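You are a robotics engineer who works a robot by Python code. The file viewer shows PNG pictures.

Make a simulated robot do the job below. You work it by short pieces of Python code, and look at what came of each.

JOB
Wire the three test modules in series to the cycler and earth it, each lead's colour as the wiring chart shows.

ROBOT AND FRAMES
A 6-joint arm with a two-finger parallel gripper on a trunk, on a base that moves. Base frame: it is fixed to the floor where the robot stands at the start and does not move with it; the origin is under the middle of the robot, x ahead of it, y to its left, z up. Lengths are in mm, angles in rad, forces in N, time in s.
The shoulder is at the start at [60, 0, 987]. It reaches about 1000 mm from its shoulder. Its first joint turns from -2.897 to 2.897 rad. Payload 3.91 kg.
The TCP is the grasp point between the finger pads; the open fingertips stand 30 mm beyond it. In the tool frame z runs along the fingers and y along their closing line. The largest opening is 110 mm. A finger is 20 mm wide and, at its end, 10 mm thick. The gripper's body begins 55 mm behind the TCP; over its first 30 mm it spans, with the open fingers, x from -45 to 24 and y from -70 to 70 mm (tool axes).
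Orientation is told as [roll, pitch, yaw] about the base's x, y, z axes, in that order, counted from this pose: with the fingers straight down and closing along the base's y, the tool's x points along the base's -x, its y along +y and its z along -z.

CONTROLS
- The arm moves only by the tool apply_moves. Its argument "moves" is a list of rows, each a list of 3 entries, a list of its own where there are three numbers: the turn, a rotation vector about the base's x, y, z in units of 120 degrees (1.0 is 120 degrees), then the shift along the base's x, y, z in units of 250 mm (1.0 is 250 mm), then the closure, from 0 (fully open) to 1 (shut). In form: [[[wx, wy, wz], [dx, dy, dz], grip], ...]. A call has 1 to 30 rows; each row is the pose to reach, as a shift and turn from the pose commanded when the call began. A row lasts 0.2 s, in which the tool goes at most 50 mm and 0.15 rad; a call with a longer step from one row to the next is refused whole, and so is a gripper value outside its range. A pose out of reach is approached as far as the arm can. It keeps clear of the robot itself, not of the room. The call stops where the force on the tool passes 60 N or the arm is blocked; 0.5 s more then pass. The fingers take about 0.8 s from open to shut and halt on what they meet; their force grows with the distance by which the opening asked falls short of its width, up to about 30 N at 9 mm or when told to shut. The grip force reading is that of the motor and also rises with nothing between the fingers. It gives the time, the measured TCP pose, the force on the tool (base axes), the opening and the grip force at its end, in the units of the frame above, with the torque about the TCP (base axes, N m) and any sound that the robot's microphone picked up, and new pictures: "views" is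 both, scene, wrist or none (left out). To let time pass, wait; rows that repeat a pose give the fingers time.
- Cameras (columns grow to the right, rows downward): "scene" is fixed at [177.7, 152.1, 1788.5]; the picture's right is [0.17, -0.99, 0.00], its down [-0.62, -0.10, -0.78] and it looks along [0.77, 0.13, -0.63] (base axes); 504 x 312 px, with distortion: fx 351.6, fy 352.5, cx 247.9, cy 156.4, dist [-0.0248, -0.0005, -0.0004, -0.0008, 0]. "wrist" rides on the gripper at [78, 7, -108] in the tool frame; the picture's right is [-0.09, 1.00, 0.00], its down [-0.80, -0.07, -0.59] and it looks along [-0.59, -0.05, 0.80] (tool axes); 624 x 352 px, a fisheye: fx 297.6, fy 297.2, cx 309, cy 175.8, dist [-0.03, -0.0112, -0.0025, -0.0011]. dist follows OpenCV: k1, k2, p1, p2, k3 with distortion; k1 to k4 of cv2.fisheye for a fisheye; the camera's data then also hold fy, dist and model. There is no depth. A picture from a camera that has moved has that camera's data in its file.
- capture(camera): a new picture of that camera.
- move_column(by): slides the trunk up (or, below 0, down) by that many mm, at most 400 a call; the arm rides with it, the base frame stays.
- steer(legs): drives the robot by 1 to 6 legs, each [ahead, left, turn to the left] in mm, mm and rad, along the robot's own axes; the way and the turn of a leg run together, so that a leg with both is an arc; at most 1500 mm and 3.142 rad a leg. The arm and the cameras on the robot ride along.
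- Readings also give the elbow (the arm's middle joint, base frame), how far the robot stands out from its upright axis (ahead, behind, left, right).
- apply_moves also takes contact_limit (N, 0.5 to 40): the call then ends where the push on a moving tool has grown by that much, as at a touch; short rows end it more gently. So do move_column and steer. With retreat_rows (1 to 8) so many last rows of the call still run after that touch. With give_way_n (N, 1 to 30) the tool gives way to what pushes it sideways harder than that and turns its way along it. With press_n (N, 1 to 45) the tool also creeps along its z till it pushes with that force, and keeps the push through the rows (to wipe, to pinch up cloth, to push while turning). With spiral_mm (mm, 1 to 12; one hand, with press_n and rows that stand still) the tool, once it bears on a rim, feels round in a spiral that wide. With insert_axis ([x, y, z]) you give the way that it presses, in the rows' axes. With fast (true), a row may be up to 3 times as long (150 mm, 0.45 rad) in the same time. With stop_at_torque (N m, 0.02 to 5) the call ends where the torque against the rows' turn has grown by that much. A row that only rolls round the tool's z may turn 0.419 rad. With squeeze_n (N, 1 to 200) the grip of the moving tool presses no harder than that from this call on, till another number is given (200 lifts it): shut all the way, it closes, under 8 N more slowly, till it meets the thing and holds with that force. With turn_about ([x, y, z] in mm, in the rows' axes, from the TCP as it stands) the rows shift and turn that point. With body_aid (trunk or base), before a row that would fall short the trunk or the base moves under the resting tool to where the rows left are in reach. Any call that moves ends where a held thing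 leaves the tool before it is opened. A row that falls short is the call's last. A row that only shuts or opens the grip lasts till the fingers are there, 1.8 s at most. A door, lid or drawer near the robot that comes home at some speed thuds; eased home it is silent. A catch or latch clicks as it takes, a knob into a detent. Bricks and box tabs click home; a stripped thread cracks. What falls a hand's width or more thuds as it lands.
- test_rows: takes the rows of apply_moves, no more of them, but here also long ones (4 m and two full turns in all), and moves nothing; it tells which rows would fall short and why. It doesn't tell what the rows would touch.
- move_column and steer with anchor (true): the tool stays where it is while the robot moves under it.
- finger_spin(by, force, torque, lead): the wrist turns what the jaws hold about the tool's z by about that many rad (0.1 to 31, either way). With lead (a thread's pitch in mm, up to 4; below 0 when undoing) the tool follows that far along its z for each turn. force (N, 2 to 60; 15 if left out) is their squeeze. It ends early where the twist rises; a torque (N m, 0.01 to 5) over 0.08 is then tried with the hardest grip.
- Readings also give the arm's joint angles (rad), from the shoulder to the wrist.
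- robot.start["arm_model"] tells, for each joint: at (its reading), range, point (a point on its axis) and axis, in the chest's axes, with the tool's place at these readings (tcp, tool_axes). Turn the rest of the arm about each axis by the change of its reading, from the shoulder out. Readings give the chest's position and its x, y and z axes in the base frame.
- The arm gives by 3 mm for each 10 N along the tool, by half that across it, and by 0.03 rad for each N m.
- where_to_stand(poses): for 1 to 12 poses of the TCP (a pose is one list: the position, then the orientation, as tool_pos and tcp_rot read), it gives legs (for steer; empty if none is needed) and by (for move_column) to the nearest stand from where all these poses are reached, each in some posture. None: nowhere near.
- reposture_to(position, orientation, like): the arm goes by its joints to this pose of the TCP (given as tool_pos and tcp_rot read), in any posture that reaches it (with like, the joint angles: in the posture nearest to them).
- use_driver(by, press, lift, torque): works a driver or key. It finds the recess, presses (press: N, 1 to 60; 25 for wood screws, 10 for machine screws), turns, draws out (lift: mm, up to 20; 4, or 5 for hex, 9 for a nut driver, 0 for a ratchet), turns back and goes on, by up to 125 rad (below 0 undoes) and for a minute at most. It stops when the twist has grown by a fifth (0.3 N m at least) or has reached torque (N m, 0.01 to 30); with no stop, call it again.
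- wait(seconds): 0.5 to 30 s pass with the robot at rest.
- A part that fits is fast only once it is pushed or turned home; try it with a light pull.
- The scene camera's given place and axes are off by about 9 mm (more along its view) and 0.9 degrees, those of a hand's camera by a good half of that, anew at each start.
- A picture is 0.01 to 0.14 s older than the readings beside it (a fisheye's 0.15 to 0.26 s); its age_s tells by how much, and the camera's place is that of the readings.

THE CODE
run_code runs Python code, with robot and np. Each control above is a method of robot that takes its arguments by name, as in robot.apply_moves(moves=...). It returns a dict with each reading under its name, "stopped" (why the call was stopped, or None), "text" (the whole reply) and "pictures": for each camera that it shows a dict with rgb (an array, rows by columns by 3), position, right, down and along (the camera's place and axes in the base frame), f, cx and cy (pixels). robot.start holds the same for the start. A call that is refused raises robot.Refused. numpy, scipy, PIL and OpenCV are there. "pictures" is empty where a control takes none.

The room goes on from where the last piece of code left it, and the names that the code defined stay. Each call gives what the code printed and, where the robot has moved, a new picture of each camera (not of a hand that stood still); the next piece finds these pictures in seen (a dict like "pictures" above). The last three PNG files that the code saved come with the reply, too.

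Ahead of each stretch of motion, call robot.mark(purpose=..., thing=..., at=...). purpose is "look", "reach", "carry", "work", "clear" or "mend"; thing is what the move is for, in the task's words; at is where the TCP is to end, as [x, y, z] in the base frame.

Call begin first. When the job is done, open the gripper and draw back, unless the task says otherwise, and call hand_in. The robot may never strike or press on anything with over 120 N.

Request:
begin()

```text
The code runs in /workdir/runs/start0.
time: 0.0
tool_pos: [457.5, -208.1, 1101.2]
tcp_rot: [-0.001, 0.0, 0.003]
ft_force: [0.3, 0.5, -0.8]
moment: [0.03, 0.01, -0.03]
width: 110.1
gripper_force: 0.1
joint angles: [0.333, 0.337, 0.0, 1.386, 0.0, 1.421, -0.333]
elbow: [149.0, -33.6, 1409.2]
trunk travel left (down, up): [-402.0, 138.0]
robot x, y, heading: [2.0, -2.9, 0.001]
stands out: [523.0, 280.0, 280.0, 280.0]
chest position: [1.0, -0.3, 987.2]
chest axes: [[1.0, 0.0, -0.0007], [0.0, 1.0, 0.0005], [0.0007, -0.0005, 1.0]]
at 0 s; pictures: scene, wrist
```

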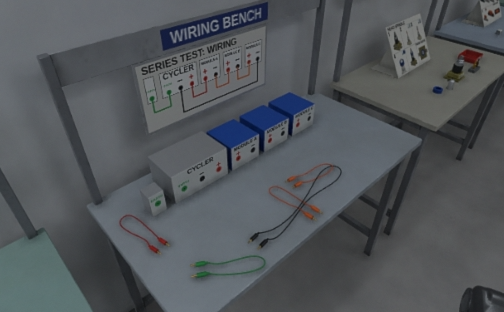

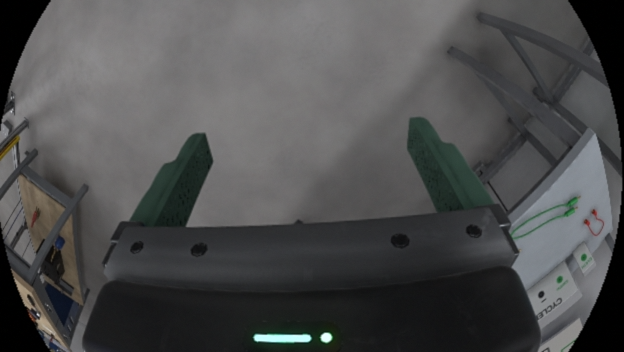

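```python
from PIL import Image
import cv2
print(robot.start.keys())
for k,v in robot.start.items():
    if k not in('pictures','text'): print(k,v)
p=robot.start['pictures']['scene']
print({k:v for k,v in p.items() if k!='rgb'})
p2=robot.start['pictures']['wrist']
print({k:v for k,v in p2.items() if k!='rgb'})
im=Image.fromarray(p['rgb'])
im.resize((1512,936),Image.LANCZOS).save('a.png')
im.crop((125,15,285,140)).resize((1280,1000),Image.BICUBIC).save('b.png')
```

```text
dict_keys(['stopped', 'text', 'time', 'tool_pos', 'tcp_rot', 'ft_force', 'moment', 'width', 'gripper_force', 'joint angles', 'elbow', 'trunk travel left (down, up)', 'robot x, y, heading', 'stands out', 'chest position', 'chest axes', 'pictures', 'arm_model'])
stopped None
time 0.0
tool_pos [457.5, -208.1, 1101.2]
tcp_rot [-0.001, 0.0, 0.003]
ft_force [0.3, 0.5, -0.8]
moment [0.03, 0.01, -0.03]
width 110.1
gripper_force 0.1
joint angles [0.333, 0.337, 0.0, 1.386, 0.0, 1.421, -0.333]
elbow [149.0, -33.6, 1409.2]
trunk travel left (down, up) [-402.0, 138.0]
robot x, y, heading [2.0, -2.9, 0.001]
stands out [523.0, 280.0, 280.0, 280.0]
chest position [1.0, -0.3, 987.2]
chest axes [[1.0, 0.0, -0.0007], [0.0, 1.0, 0.0005], [0.0007, -0.0005, 1.0]]
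arm_model {'at': [0.33423, 0.33598, 0.0, 1.38492, 0.0, 1.42052, -0.33423], 'range': [[-2.86234, 2.86234], [-1.46608, 2.05949], [0.0, 0.0], [0.03491, 2.6529], [-2.86234, 2.86234], [-2.00713, 2.00713], [-3.00197, 3.00197]], 'point': [[59.5, 0.4, -179.8], [59.3, 0.5, 0.2], [99.4, -13.4, 122.0], [148.4, -30.3, 422.7], [249.0, -65.3, 356.1], [456.3, -206.2, 319.6], [456.4, -206.2, 249.6]], 'axis': [[0.0007, -0.0005, -1.0], [0.328, 0.9447, -0.0002], [0.0, 0.0, 0.0], [0.328, 0.9447, -0.0002], [0.9341, -0.3244, -0.1489], [0.328, 0.9447, -0.0003], [0.0006, -0.0005, -1.0]], 'slides': [False, False, False, False, False, False, False], 'tcp': [456.5, -206.3, 114.6], 'tool_axes': [[-1.0, 0.0, -0.0006], [0.0, 1.0, -0.0005], [0.0006, -0.0005, -1.0]]}
{'position': array([ 177.7,  152.1, 1788.5]), 'right': array([ 0.1668, -0.986 ,  0.    ]), 'down': array([-0.6173, -0.1045, -0.7797]), 'along': array([ 0.7688,  0.1301, -0.6261]), 'f': 351.6, 'cx': 247.9, 'cy': 156.4, 'fy': 352.5, 'dist': array([-0.0248, -0.0005, -0.0004, -0.0008,  0.    ]), 'model': 'radial', 'age_s': 0.045}
{'position': array([ 379.5, -199.9, 1208.4]), 'right': array([ 8.89e-02,  9.96e-01, -6.00e-04]), 'down': array([ 0.8008, -0.0711,  0.5946]), 'along': array([ 0.5922, -0.0534, -0.8039]), 'f': 297.6, 'cx': 309.0, 'cy': 175.8, 'fy': 297.2, 'dist': array([-0.03  , -0.0112, -0.0025, -0.0011]), 'model': 'fisheye', 'age_s': 0.224}
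at 0 s; pictures: a.png, b.png
```

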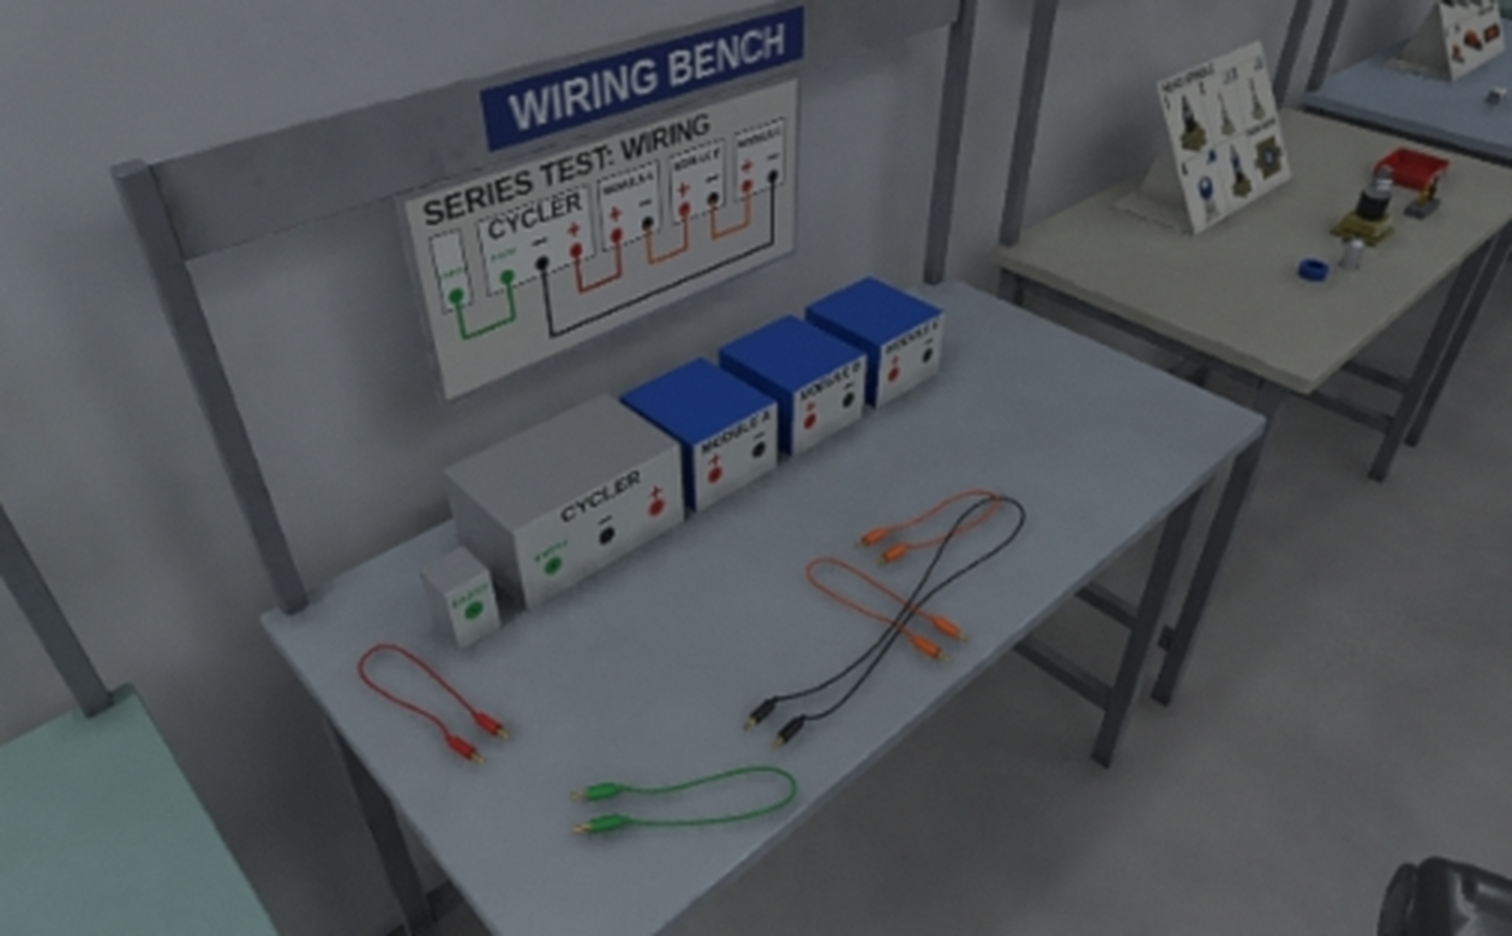

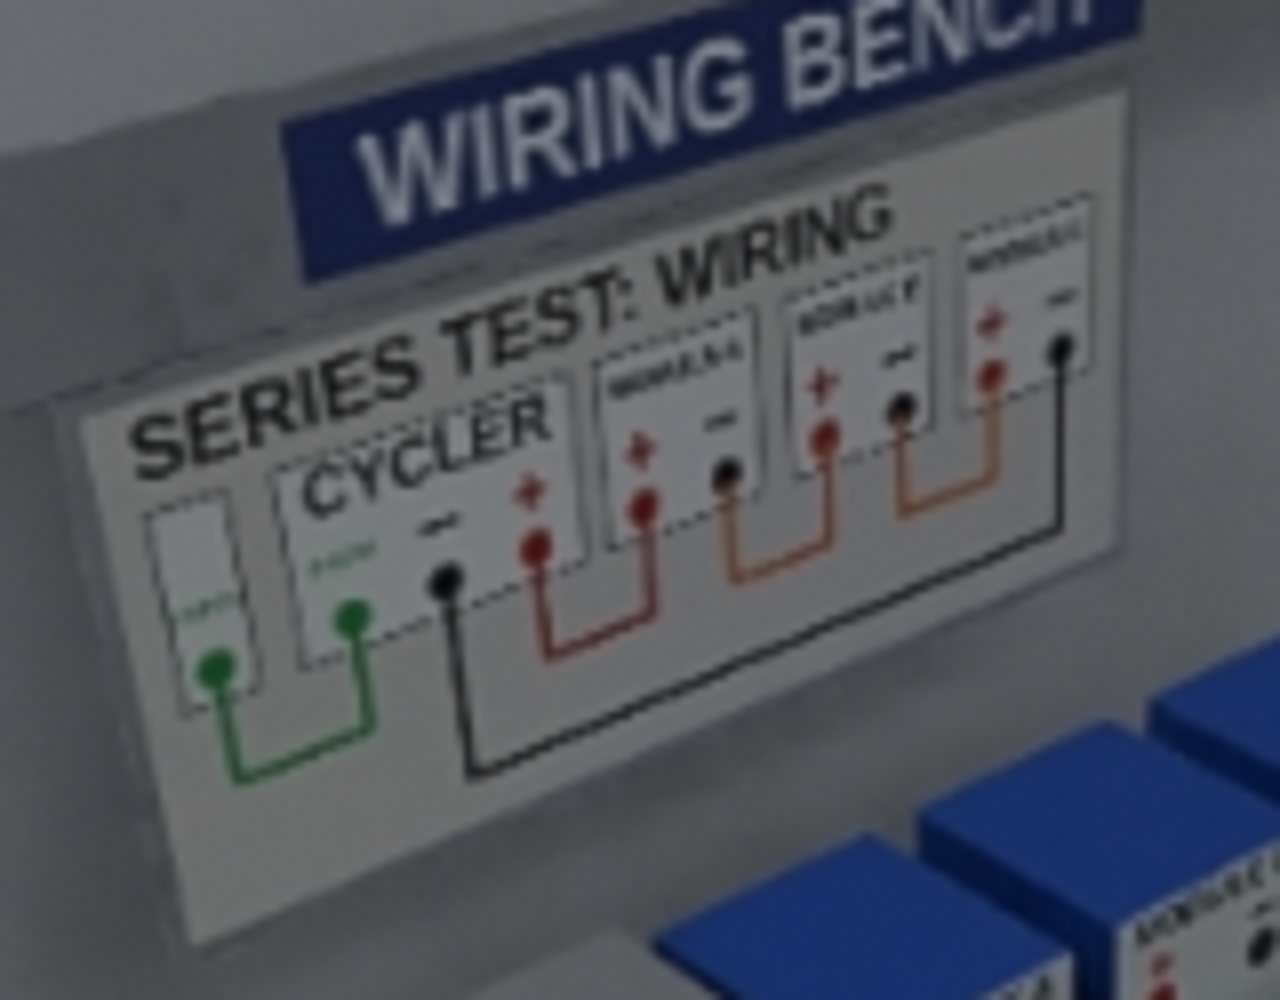

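```python
from scipy.spatial.transform import Rotation as Rot
from scipy.optimize import least_squares
np.set_printoptions(precision=3,suppress=True,linewidth=160)
def camR(p): return np.stack([p['right'],p['down'],p['along']],1)
def Kof(p): return np.array([[p['f'],0,p['cx']],[0,p['fy'],p['cy']],[0,0,1.]])
def ray_c(p,uv):
    uv=np.array(uv,float).reshape(-1,1,2)
    if p['model']=='fisheye':
        x=(uv[:,0,0]-p['cx'])/p['f'];y=(uv[:,0,1]-p['cy'])/p['fy']
        rd=np.hypot(x,y);th=rd.copy();k=p['dist']
        for _ in range(30):
            f=th*(1+k[0]*th**2+k[1]*th**4+k[2]*th**6+k[3]*th**8)-rd
            df=1+3*k[0]*th**2+5*k[1]*th**4+7*k[2]*th**6+9*k[3]*th**8
            th-=f/df
        s=np.sin(th)/np.maximum(rd,1e-9)
        return np.stack([x*s,y*s,np.cos(th)],1)
    n=cv2.undistortPoints(uv,Kof(p),np.array(p['dist']))[:,0]
    d=np.c_[n,np.ones(len(n))]
    return d/np.linalg.norm(d,axis=1)[:,None]
def ray(p,uv):
    return (camR(p)@ray_c(p,uv).T).T
def proj(p,X):
    X=np.array(X,float).reshape(-1,3)
    c=(X-p['position'])@camR(p)
    if p['model']=='fisheye':
        r=np.hypot(c[:,0],c[:,1]);th=np.arctan2(r,c[:,2]);k=p['dist']
        td=th*(1+k[0]*th**2+k[1]*th**4+k[2]*th**6+k[3]*th**8)
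        return np.stack([p['cx']+p['f']*td*c[:,0]/r,p['cy']+p['fy']*td*c[:,1]/r],1)
    return cv2.projectPoints(c,np.zeros(3),np.zeros(3),Kof(p),np.array(p['dist']))[0][:,0]
def onz(p,uv,z):
    d=ray(p,uv);t=(z-p['position'][2])/d[:,2]
    return p['position']+d*t[:,None]
def tri(obs):
    A=np.zeros((3,3));b=np.zeros(3)
    for p,uv in obs:
        d=ray(p,uv)[0];M=np.eye(3)-np.outer(d,d);A+=M;b+=M@p['position']
    X=np.linalg.solve(A,b)
    res=[np.linalg.norm(np.cross(X-p['position'],ray(p,uv)[0])) for p,uv in obs]
    return X,np.array(res)
from PIL import ImageDraw
def crop(p,box,s,name,gain=1.0,grid=10,marks=None):
    a=p['rgb'] if isinstance(p,dict) else p
    a=np.clip(a.astype(float)*gain,0,255).astype(np.uint8)
    x0,y0,x1,y1=box
    im=Image.fromarray(a).crop(box).resize(((x1-x0)*s,(y1-y0)*s),Image.BICUBIC)
    d=ImageDraw.Draw(im)
    if grid:
        for x in range((x0+grid-1)//grid*grid,x1,grid):
            X=(x-x0+.5)*s;d.line([(X,0),(X,8)],fill=(255,255,0));d.text((X+2,8),str(x),fill=(255,255,0))
            for y in range((y0+grid-1)//grid*grid,y1,grid):
                Y=(y-y0+.5)*s;d.point([(X,Y),(X+1,Y),(X,Y+1),(X+1,Y+1)],fill=(255,255,0))
        for y in range((y0+grid-1)//grid*grid,y1,grid):
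            Y=(y-y0+.5)*s;d.line([(0,Y),(8,Y)],fill=(255,255,0));d.text((10,Y-5),str(y),fill=(255,255,0))
    if marks is not None:
        for u,v in marks:
            X=(u-x0+.5)*s;Y=(v-y0+.5)*s
            d.line([(X-5,Y),(X+5,Y)],fill=(0,255,255));d.line([(X,Y-5),(X,Y+5)],fill=(0,255,255))
    if name: im.save(name)
    return im
S0=robot.start['pictures']['scene'];W0=robot.start['pictures']['wrist']
crop(S0,(80,160,280,312),6,'a.png',1.5)
crop(W0,(490,110,624,352),5,'b.png',1.5)
crop(S0,(240,120,440,272),6,'c.png',1.5)
```

```text
at 0 s; pictures: a.png, b.png, c.png
```

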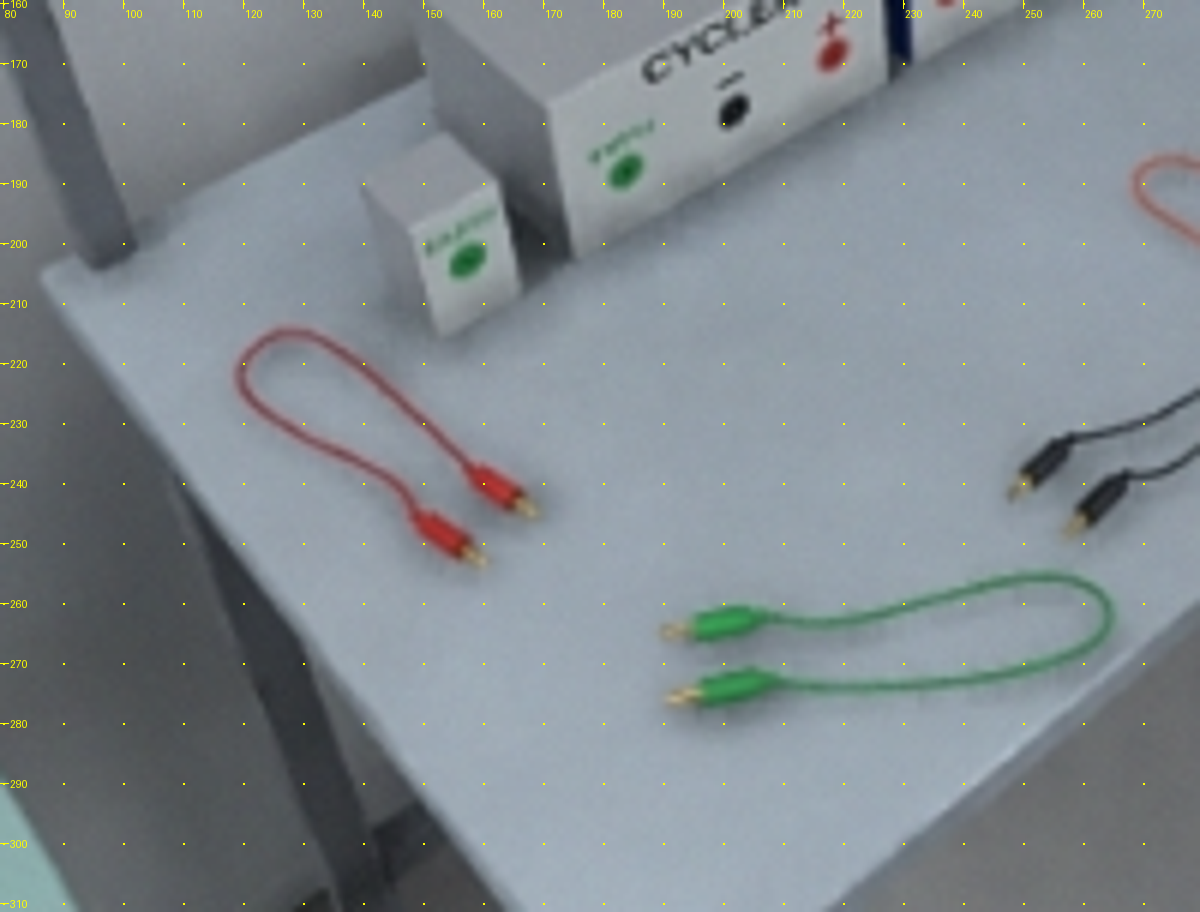

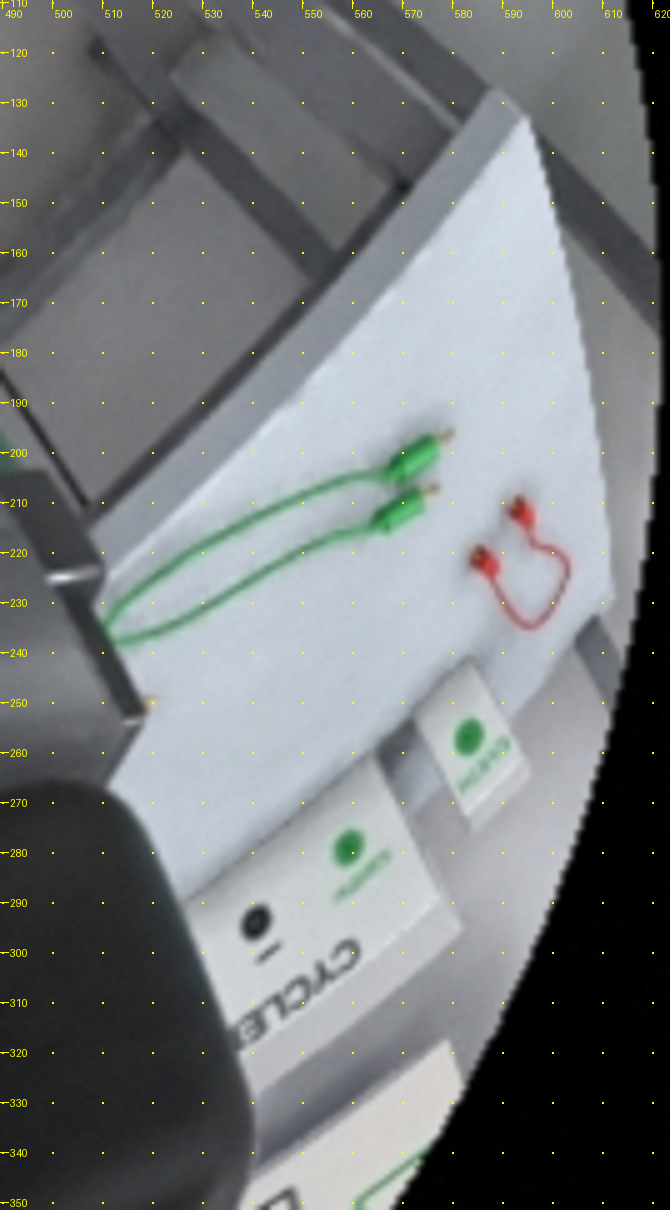

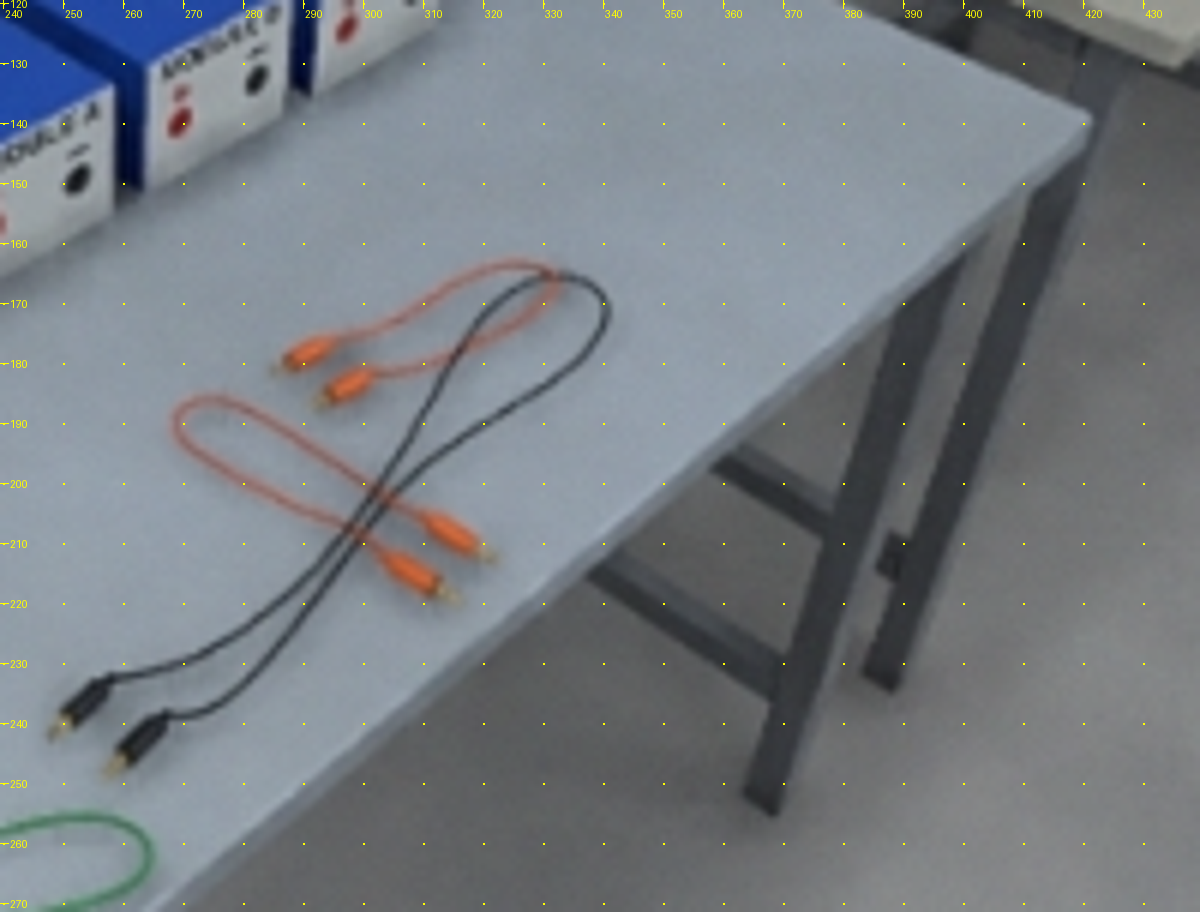

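```python
pairs={'E0':((157.2,202.7),(583.2,256.8)),'E1':((183.5,188),(559,279)),'Cm':((201.5,177.8),(540.6,294)),
'g1':((200.5,263),(569,211.5)),'g2':((202,273.7),(572,201)),'r1':((162,240.5),(586,222)),'r2':((153.5,248.3),(593.7,212)),
'cyc_bl':((175,202.5),(564,260)),'tbl':((86.5,205),(612,229))}
for k,(a,b) in pairs.items(): print(k,*tri([(S0,a),(W0,b)]))
for z in (830,850,870):
    print(z,onz(S0,[(86.5,205),(421,139),(320,94),(215,311),(166,311)],z),onz(W0,[(595,133)],z))
print(onz(S0,[(368,255)],0))
```

```text
E0 [976.342 601.049 902.121] [12.456 12.454]
E1 [1063.415  532.593  901.241] [12.847 12.845]
Cm [1126.497  481.994  901.638] [12.342 12.34 ]
g1 [788.784 399.218 860.725] [8.787 8.785]
g2 [751.815 384.593 862.581] [8.29  8.288]
r1 [855.381 546.903 858.094] [11.732 11.73 ]
r2 [819.98  562.909 859.117] [11.132 11.13 ]
cyc_bl [1026.802  559.131  858.251] [12.344 12.342]
tbl [970.431 880.726 850.271] [15.181 15.179]
830 [[ 969.142  896.712  830.   ]
 [1617.109 -425.096  830.   ]
 [1970.757   45.947  830.   ]
 [ 652.947  326.624  830.   ]
 [ 629.401  463.16   830.   ]] [[595.795 425.757 830.   ]]
850 [[ 952.628  881.175  850.   ]
 [1587.075 -413.052  850.   ]
 [1933.343   48.162  850.   ]
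 [ 643.031  322.983  850.   ]
 [ 619.975  456.669  850.   ]] [[584.363 392.688 850.   ]]
870 [[ 936.113  865.638  870.   ]
 [1557.04  -401.008  870.   ]
 [1895.929   50.377  870.   ]
 [ 633.114  319.341  870.   ]
 [ 610.55   450.179  870.   ]] [[572.931 359.62  870.   ]]
[[1557.773 -351.741   -0.   ]]
at 0 s; pictures: none, as the robot has not moved
```

```python
H=np.radians(51.5)
def setH(h):
    global H,Nn,Uu
    H=h;Nn=np.array([np.cos(H),np.sin(H),0]);Uu=np.array([np.sin(H),-np.cos(H),0])
setH(H)
Zz=np.array([0,0,1.])
def B(u,n,z): return u*Uu+n*Nn+z*Zz
def toB(X):
    X=np.array(X,float);return np.stack([X@Uu,X@Nn,X@Zz],-1)
def topview(p,z,ur,nr,s,name,gain=1.4,grid=50):
    us=np.arange(ur[0],ur[1],1/s);ns=np.arange(nr[1],nr[0],-1/s)
    U,N=np.meshgrid(us,ns)
    X=U.reshape(-1,1)*Uu+N.reshape(-1,1)*Nn+z*Zz
    uv=proj(p,X).astype(np.float32)
    c=(X-p['position'])@camR(p)
    uv[c[:,2]/np.linalg.norm(c,axis=1)<0.3]=-10
    uv=uv.reshape(*U.shape,2)
    a=cv2.remap(p['rgb'],uv[...,0],uv[...,1],cv2.INTER_CUBIC)
    im=Image.fromarray(np.clip(a*float(gain),0,255).astype(np.uint8));d=ImageDraw.Draw(im)
    for u in range(int(np.ceil(ur[0]/grid)*grid),int(ur[1]),grid):
        d.text(((u-ur[0])*s,2),str(u),fill=(255,255,0))
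        for n in range(int(np.ceil(nr[0]/grid)*grid),int(nr[1]),grid):
            x,y=(u-ur[0])*s,(nr[1]-n)*s;d.rectangle([x-1,y-1,x+1,y+1],fill=(255,255,0))
    for n in range(int(np.ceil(nr[0]/grid)*grid),int(nr[1]),grid): d.text((2,(nr[1]-n)*s),str(n),fill=(255,255,0))
    if name: im.save(name)
    return im
topview(S0,853,(150,1600),(600,1350),1,'a.png')
sock_px={'E0':(157.2,202.7),'E1':(183.5,188),'Ym':(201.5,177.8),'Yp':(218,168.5),'Ap':(237.7,157.3),'Am':(252.3,149.3),'Bp':(269.3,139.8),'Bm':(282,132.8),'Cp':(297,124),'Cm':(308.5,118)}
for k,v in sock_px.items(): print(k,toB(onz(S0,v,901)))
crop(S0,(135,85,325,220),7,'b.png',1.5)
```

```text
E0 [[ 377.299 1071.947  901.   ]]
E1 [[ 486.493 1072.421  901.   ]]
Ym [[ 567.608 1073.391  901.   ]]
Yp [[ 646.629 1074.101  901.   ]]
Ap [[ 748.093 1075.469  901.   ]]
Am [[ 827.228 1075.05   901.   ]]
Bp [[ 926.329 1075.479  901.   ]]
Bm [[1004.616 1075.302  901.   ]]
Cp [[1106.061 1077.999  901.   ]]
Cm [[1183.946 1075.978  901.   ]]
at 0 s; pictures: a.png, b.png
```

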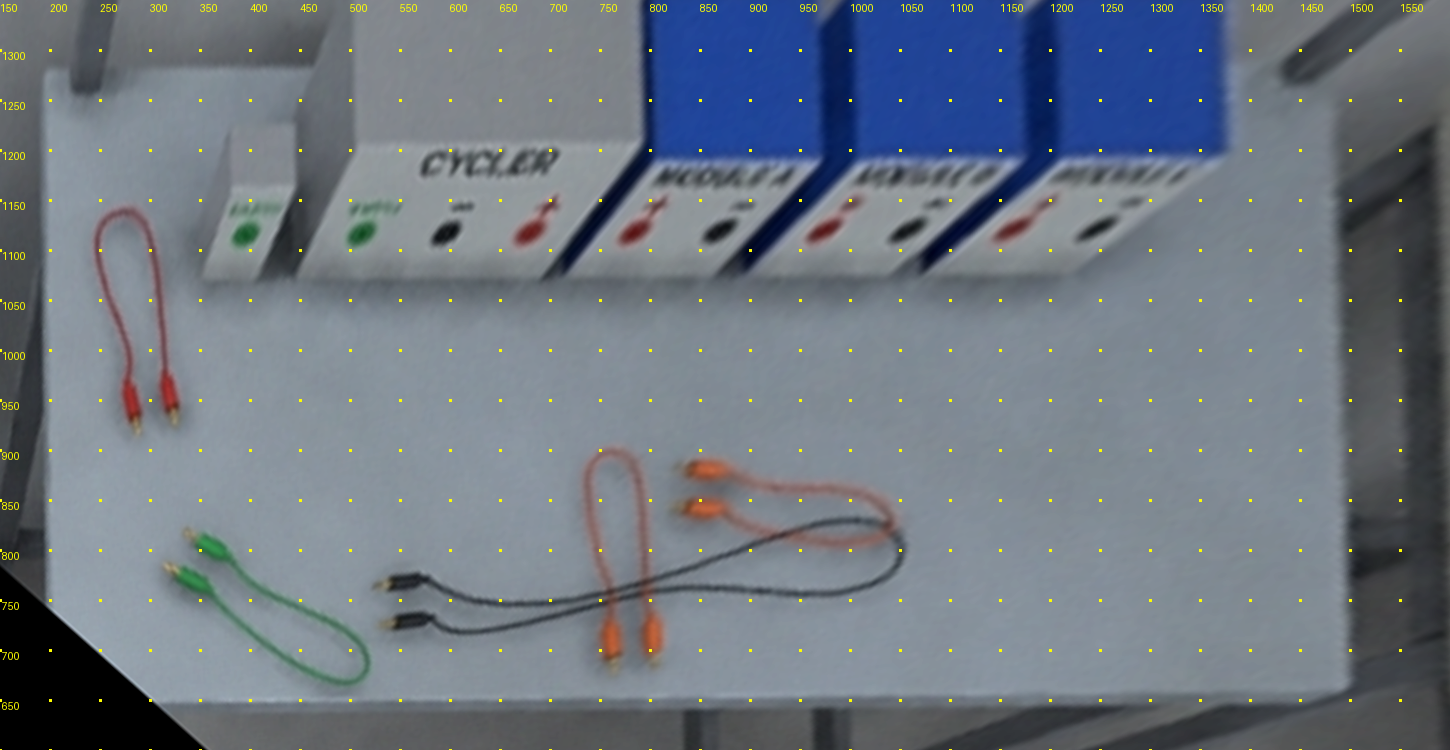

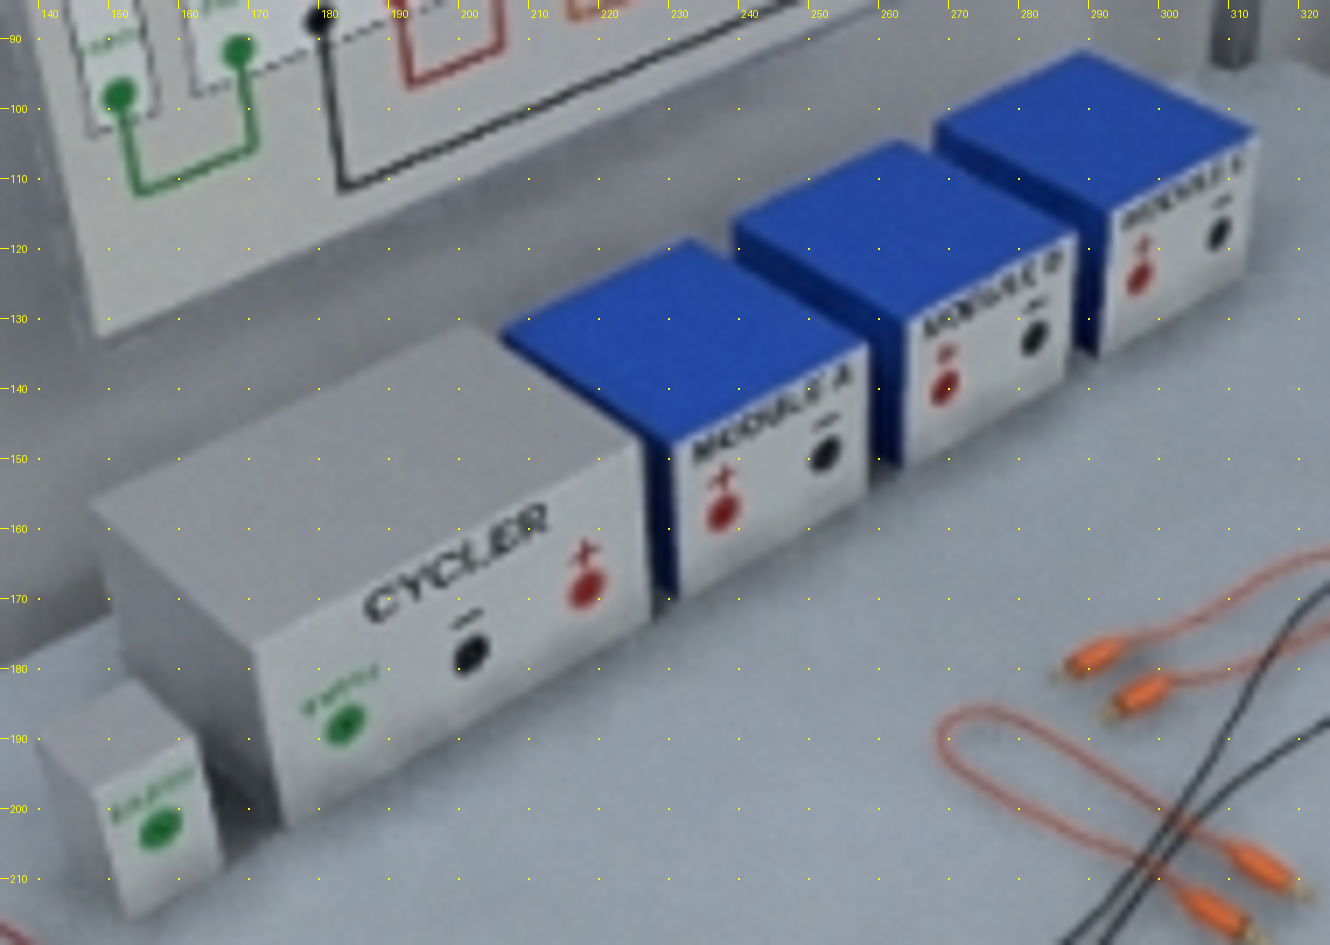

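```python
AM=robot.start['arm_model']
q_at=np.array(AM['at']);qlo=np.array(AM['range'])[:,0];qhi=np.array(AM['range'])[:,1]
def fk(q):
    R=np.eye(3);t=np.zeros(3)
    for i in range(7):
        a=np.array(AM['axis'][i]);
        if np.linalg.norm(a)<.5: continue
        pt=np.array(AM['point'][i]);Ri=Rot.from_rotvec(a/np.linalg.norm(a)*(q[i]-q_at[i])).as_matrix()
        t=t+R@(pt-Ri@pt);R=R@Ri
    return R@np.array(AM['tcp'])+t, R@np.array(AM['tool_axes']).T
R0=np.diag([-1.,1,-1])
def rpy2R(r): return Rot.from_euler('xyz',r).as_matrix()@R0
def R2rpy(R): return Rot.from_matrix(R@R0).as_euler('xyz')
def toolR(yaw,tilt):
    # yaw (deg): plug direction counted left from the bench normal; tilt (deg): fingers lean toward the pin
    return Rot.from_euler('z',H+np.radians(yaw)).as_matrix()@Rot.from_euler('y',-np.radians(tilt)).as_matrix()@R0
idx=[0,1,3,4,5,6]
def ik(P,R,chest,Rc,q0):
    Pc=Rc.T@(P-chest);Rr=Rc.T@R
    def f(x):
        q=np.zeros(7);q[idx]=x;p,r=fk(q)
        return np.r_[p-Pc,300*Rot.from_matrix(r@Rr.T).as_rotvec()]
    s=least_squares(f,np.array(q0)[idx]);q=np.zeros(7);q[idx]=s.x
    return q,np.linalg.norm(s.fun)
for ub,nb in((700,335),):
    ch=B(ub,nb,987);Rc=Rot.from_euler('z',H).as_matrix()
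    for name,u,n,z,yaw in [('K1',555,768,857,97),('Ym',567,1050,900,0),('Cm',1187,1050,900,0),('E0',377,1050,900,0),('r2',281,950,857,190),('r1',318,958,857,190),('o1a',761,712,857,-177),('o1b',802,718,857,-177),('o2',855,880,857,90),('g',340,770,857,60),('far',1350,950,1000,0)]:
        R=toolR(yaw,20);P=B(u,n,z)-R[:,2]*22
        az=np.arctan2(u-ub,n-nb-60)
        q,e=ik(P,R,ch,Rc,[az,.5,0,1.2,0,1.3,-np.radians(yaw)-az]);print(name,q,round(e,1))
print(onz(W0,[(85,188),(35,152),(85,300)],850),onz(W0,[(85,188),(35,152)],0))
```

```text
K1 [-0.322  0.553  0.     1.79   0.493  0.789 -1.72 ] 0.0
Ym [-0.334  0.839  0.     1.202 -0.16   0.776  0.43 ] 0.0
Cm [ 0.616  1.251  0.     0.303  0.206  1.306 -0.642] 0.0
E0 [-0.604  0.987  0.     0.925 -0.24   0.953  0.717] 0.0
r2 [-0.683  1.323  0.     0.273  0.175  1.848 -2.611] 0.0
r1 [-0.638  1.271  0.     0.387  0.158  1.795 -2.667] 0.0
o1a [-0.019  0.582  0.     1.843 -0.012  1.066  3.116] 0.0
o1b [ 0.083  0.604  0.     1.809 -0.052  1.077  3.039] 0.0
o2 [ 0.335  0.792  0.     1.346  0.362  1.149 -2.079] 0.0
g [-0.86   0.648  0.     1.678  0.141  0.476 -0.302] 0.0
far [ 0.857  1.414  0.    -0.301  0.264  1.731 -0.768] 30.3
[[  634.103  -675.244   850.   ]
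 [  528.715  -800.873   850.   ]
 [ 1161.914 -1138.327   850.   ]] [[ 1237.932 -1802.594     0.   ]
 [  882.601 -2226.171     0.   ]]
at 0 s; pictures: none, as the robot has not moved
```

```python
tgt=B(640,338,0)
d=tgt[:2]-np.array([1.,-0.3]);th=H
c,s=np.cos(-th/2),np.sin(-th/2)
v=(th/2)/np.sin(th/2)*np.array([c*d[0]-s*d[1],s*d[0]+c*d[1]])
print(v)
robot.mark(purpose='reach',thing='black lead',at=[float(x) for x in B(848,795,1101)])
r=robot.steer(legs=[[float(v[0]),float(v[1]),float(th)]])
print(r['text']);last=r
print(toB(r['tool_pos']),toB(r['chest position']))
```

```text
[ 601.764 -443.686]
time: 4.0
tool_pos: [1159.6, 105.2, 1100.9]
tcp_rot: [0.002, 0.003, 0.909]
ft_force: [-0.3, -0.2, -0.9]
moment: [0.03, 0.03, -0.02]
width: 110.1
gripper_force: 0.0
joint angles: [0.335, 0.335, 0.0, 1.386, 0.0, 1.422, -0.335]
elbow: [831.5, -28.1, 1408.5]
trunk travel left (down, up): [-402.0, 138.0]
robot x, y, heading: [711.7, -130.3, 0.908]
stands out: [523.0, 280.0, 280.0, 280.0]
chest position: [716.2, -129.7, 986.1]
chest axes: [[0.6142, 0.7892, -0.0011], [-0.7892, 0.6142, 0.0006], [0.0011, 0.0005, 1.0]]
cut short: leg 1
[ 842.024  804.198 1100.9  ] [641.244 344.341 986.1  ]
at 4 s; pictures: scene, wrist
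```

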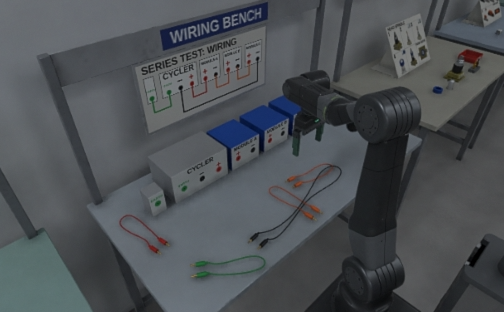

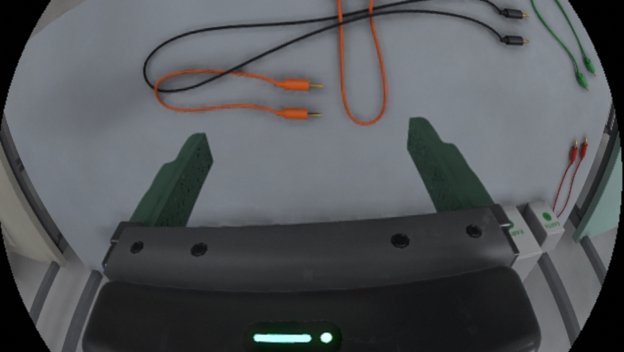

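```python
W1=seen['wrist'];S1=seen['scene']
print({k:v for k,v in W1.items() if k!='rgb'})
crop(W1,(135,0,400,135),6,'a.png',1.5)
crop(W1,(470,0,624,260),5,'b.png',1.5)
topview(W1,855,(200,1150),(650,1150),1.6,'c.png')
```

```text
{'position': array([1106. ,   48.7, 1209.3]), 'right': array([-0.732,  0.681,  0.001]), 'down': array([0.548, 0.589, 0.594]), 'along': array([ 0.404,  0.435, -0.805]), 'f': 297.6, 'cx': 309.0, 'cy': 175.8, 'fy': 297.2, 'dist': array([-0.03 , -0.011, -0.003, -0.001]), 'model': 'fisheye', 'age_s': 0.228}
at 4 s; pictures: a.png, b.png, c.png
```

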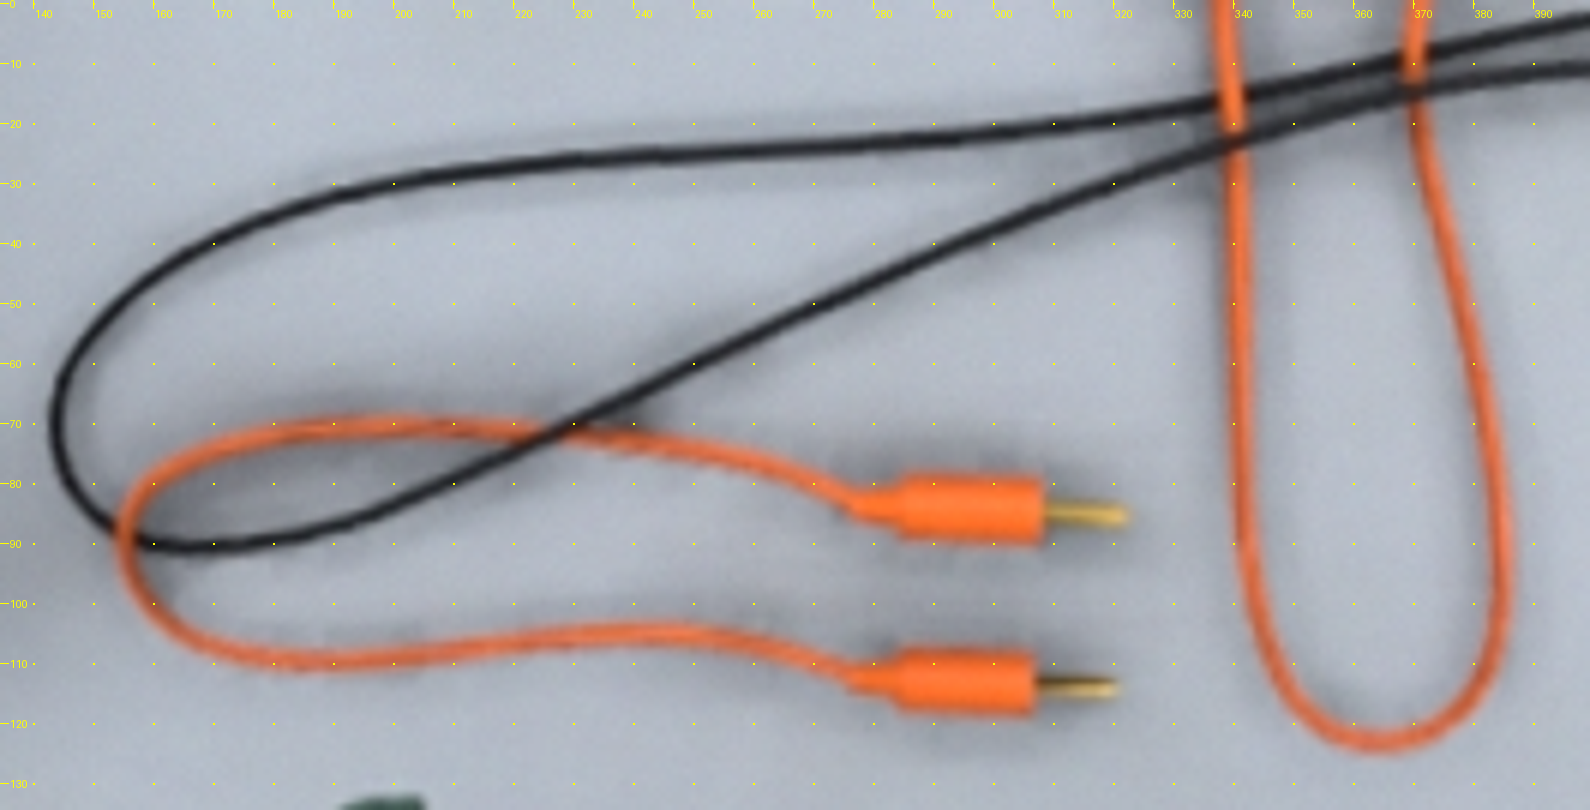

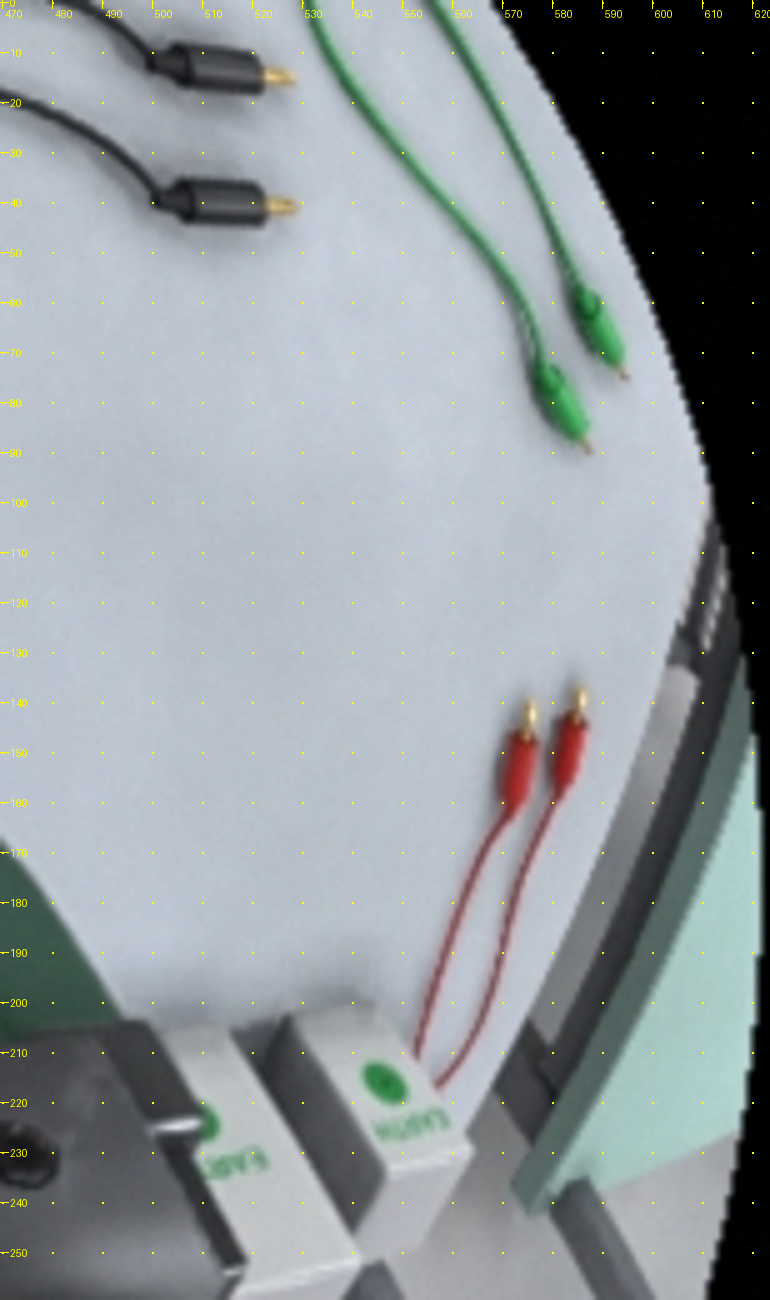

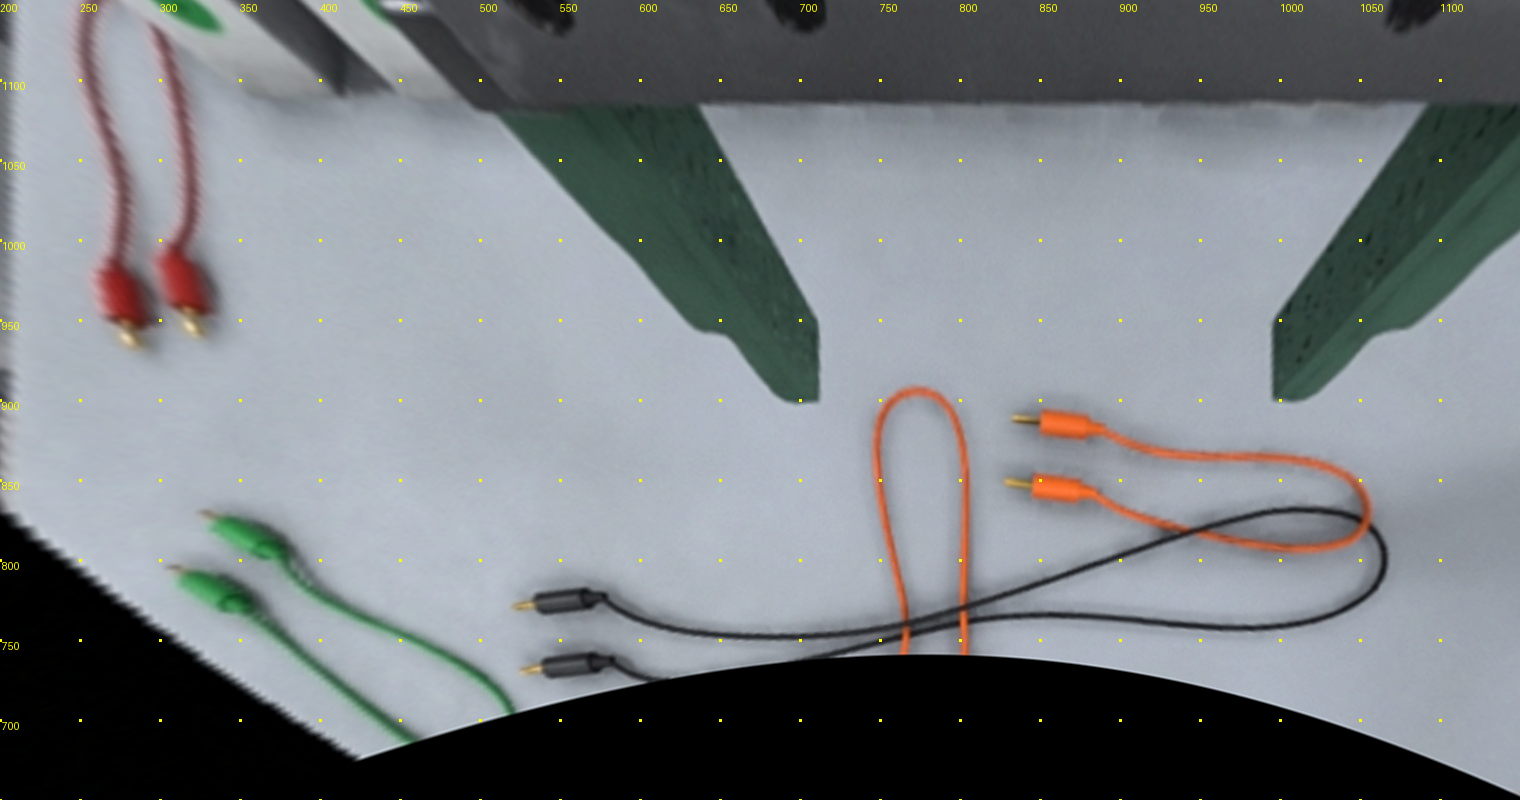

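```python
views={'S':S0,'W0':W0,'W1':W1}
OBS=[]
def ob(v,d,s=0.5):
    for k,uv in d.items():
        OBS[:]=[o for o in OBS if not(o[0]==v and o[1]==k)]
        OBS.append((v,k,np.array(uv,float),s))
ob('S',{k:v[0] for k,v in pairs.items()},0.6);ob('W0',{k:v[1] for k,v in pairs.items()},0.7)
OBS[:]=[(o[0],'Ym' if o[1]=='Cm' else o[1],o[2],o[3]) for o in OBS]
ob('S',{'o2b':(290.3,178),'o2f':(297.3,183.7),'k1':(253.5,236),'k2':(263,242.4),'e_bl':(153,215.5),'e_br':(166,208),'e_tl':(148,197.5),'e_tr':(162.3,190),'cyc_tl':(170.7,177.3)},0.6)
ob('W0',{'e_bl':(583.3,241),'e_br':(572.5,251.5),'e_tl':(594,263),'e_tr':(583,273),'cyc_tl':(577.5,290)},0.8)
ob('W1',{'o2b':(295.3,113),'o2f':(296.3,84.2),'k1':(514,40),'k2':(513.5,13.3),'g1':(582.3,80.5),'g2':(590,65.5),'r1':(573.5,153),'r2':(583.5,149),'E0':(546.5,216),'e_br':(527,202.5),'e_tr':(547,234),'e_tl':(563,229),'cyc_bl':(515,205),'cyc_tl':(541,252)},0.6)
def corr(p,x):
    R=camR(p);q=dict(p);R2=R@Rot.from_rotvec(x[3:]).as_matrix()
    q['position']=p['position']+R@x[:3];q['right'],q['down'],q['along']=R2.T
    return q
CAL={'S':np.zeros(6),'W':np.zeros(6)};PTS={}
EXTRA=[]
def cal(p): return corr(p,CAL['W' if p['model']=='fisheye' else 'S'])
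def BA(verbose=True,pose_sig=(0.3,0.001)):
    names=sorted({o[1] for o in OBS if sum(1 for oo in OBS if oo[1]==o[1])>=2})
    obs=[o for o in OBS if o[1] in names]
    vs=sorted({o[0] for o in obs});wv=[v for v in vs if v!='S']
    X0=np.array([tri([(cal(views[o[0]]),o[2]) for o in obs if o[1]==n])[0] for n in names])
    by={v:([names.index(o[1]) for o in obs if o[0]==v],np.array([o[2] for o in obs if o[0]==v]),np.array([o[3] for o in obs if o[0]==v])) for v in vs}
    sS=np.r_[[6,6,9],[np.radians(.65)]*3];sW=np.r_[[3.3,3.3,5],[np.radians(.4)]*3];sP=np.r_[[pose_sig[0]]*3,[pose_sig[1]]*3]
    nv=len(wv)
    def f(x,det=False):
        xs,xw=x[:6]*sS,x[6:12]*sW;xp=x[12:12+6*nv].reshape(-1,6)*sP;X=x[12+6*nv:].reshape(-1,3)
        out=[x[:12+6*nv]];dd={}
        for v in vs:
            p=corr(views[v],xs if v=='S' else xw+xp[wv.index(v)])
            i,uv,s=by[v];e=proj(p,X[i])-uv;dd[v]=e
            e=e/s[:,None];m=np.linalg.norm(e,axis=1)[:,None]
            out.append((e/(1+(m/3)**2)**.25).ravel())
        P=dict(zip(names,X))
        for g in EXTRA: out.append(np.atleast_1d(g(P,xw)))
        return dd if det else np.concatenate(out)
    s=least_squares(f,np.r_[CAL['S']/sS,CAL['W']/sW,np.zeros(6*nv),X0.ravel()],method='lm')
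    x=s.x;CAL['S']=x[:6]*sS;CAL['W']=x[6:12]*sW
    sd=np.sqrt(np.diag(np.linalg.inv(s.jac.T@s.jac)))
    PTS.update(zip(names,x[12+6*nv:].reshape(-1,3)))
    print('cost',s.cost*2,'dof',len(s.fun)-len(x))
    print('S',CAL['S'][:3],np.degrees(CAL['S'][3:]));print('W',CAL['W'][:3],np.degrees(CAL['W'][3:]),'sd',(sd[6:12]*sW)[:3],np.degrees((sd[6:12]*sW)[3:]))
    dd=f(x,True)
    for v in vs:
        for i,e in zip(by[v][0],dd[v]):
            if np.linalg.norm(e)>1.3: print('  big',v,names[i],e)
    if verbose:
        for n,sdd in zip(names,sd[12+6*nv:].reshape(-1,3)):
            if verbose is True or n in verbose: print(n,toB(PTS[n]).round(1),sdd.round(1))
BA()
```

```text
cost 16.480360908893193 dof 38
S [ 0.19  -1.093 -3.324] [0.35  0.335 0.501]
W [ 0.515 -1.65  -1.269] [ 0.041  0.184 -0.615] sd [3.192 3.03  4.247] [0.341 0.237 0.266]
  big W0 e_tl [-0.15  -1.542]
E0 [ 388.  1076.7  905.4] [3.5 3.2 6.2]
E1 [ 499.3 1078.8  903.7] [6.2 4.4 7.5]
Ym [ 580.  1078.   904.6] [6.7 4.4 7.6]
cyc_bl [ 454.  1077.1  861. ] [3.6 3.3 6.4]
cyc_tl [ 456.8 1078.8  984.1] [3.3 3.4 5.7]
e_bl [ 361.5 1076.1  860.2] [6.1 4.7 8.1]
e_br [ 415.3 1078.5  857.7] [3.6 3.3 6.4]
e_tl [ 362.5 1077.5  948.5] [3.5 3.3 6. ]
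e_tr [ 416.2 1078.   948.8] [3.4 3.3 5.9]
g1 [367.2 804.4 862.5] [3.8 2.2 5.6]
g2 [347.6 770.8 863.2] [3.9 2.2 5.6]
k1 [559.5 768.  863.2] [3.9 2.7 5.7]
k2 [564.2 728.7 863.4] [4.  2.7 5.6]
o2b [863.5 879.7 861.5] [4.5 3.6 8.9]
o2f [859.  840.5 861.4] [4.1 3.5 8.7]
r1 [326.8 957.3 862.3] [3.7 2.6 6.1]
r2 [289.6 948.2 862.2] [3.8 2.5 6.1]
tbl [ 209.6 1295.7  851.3] [7.  7.4 9.4]
at 4 s; pictures: none, as the robot has not moved
```

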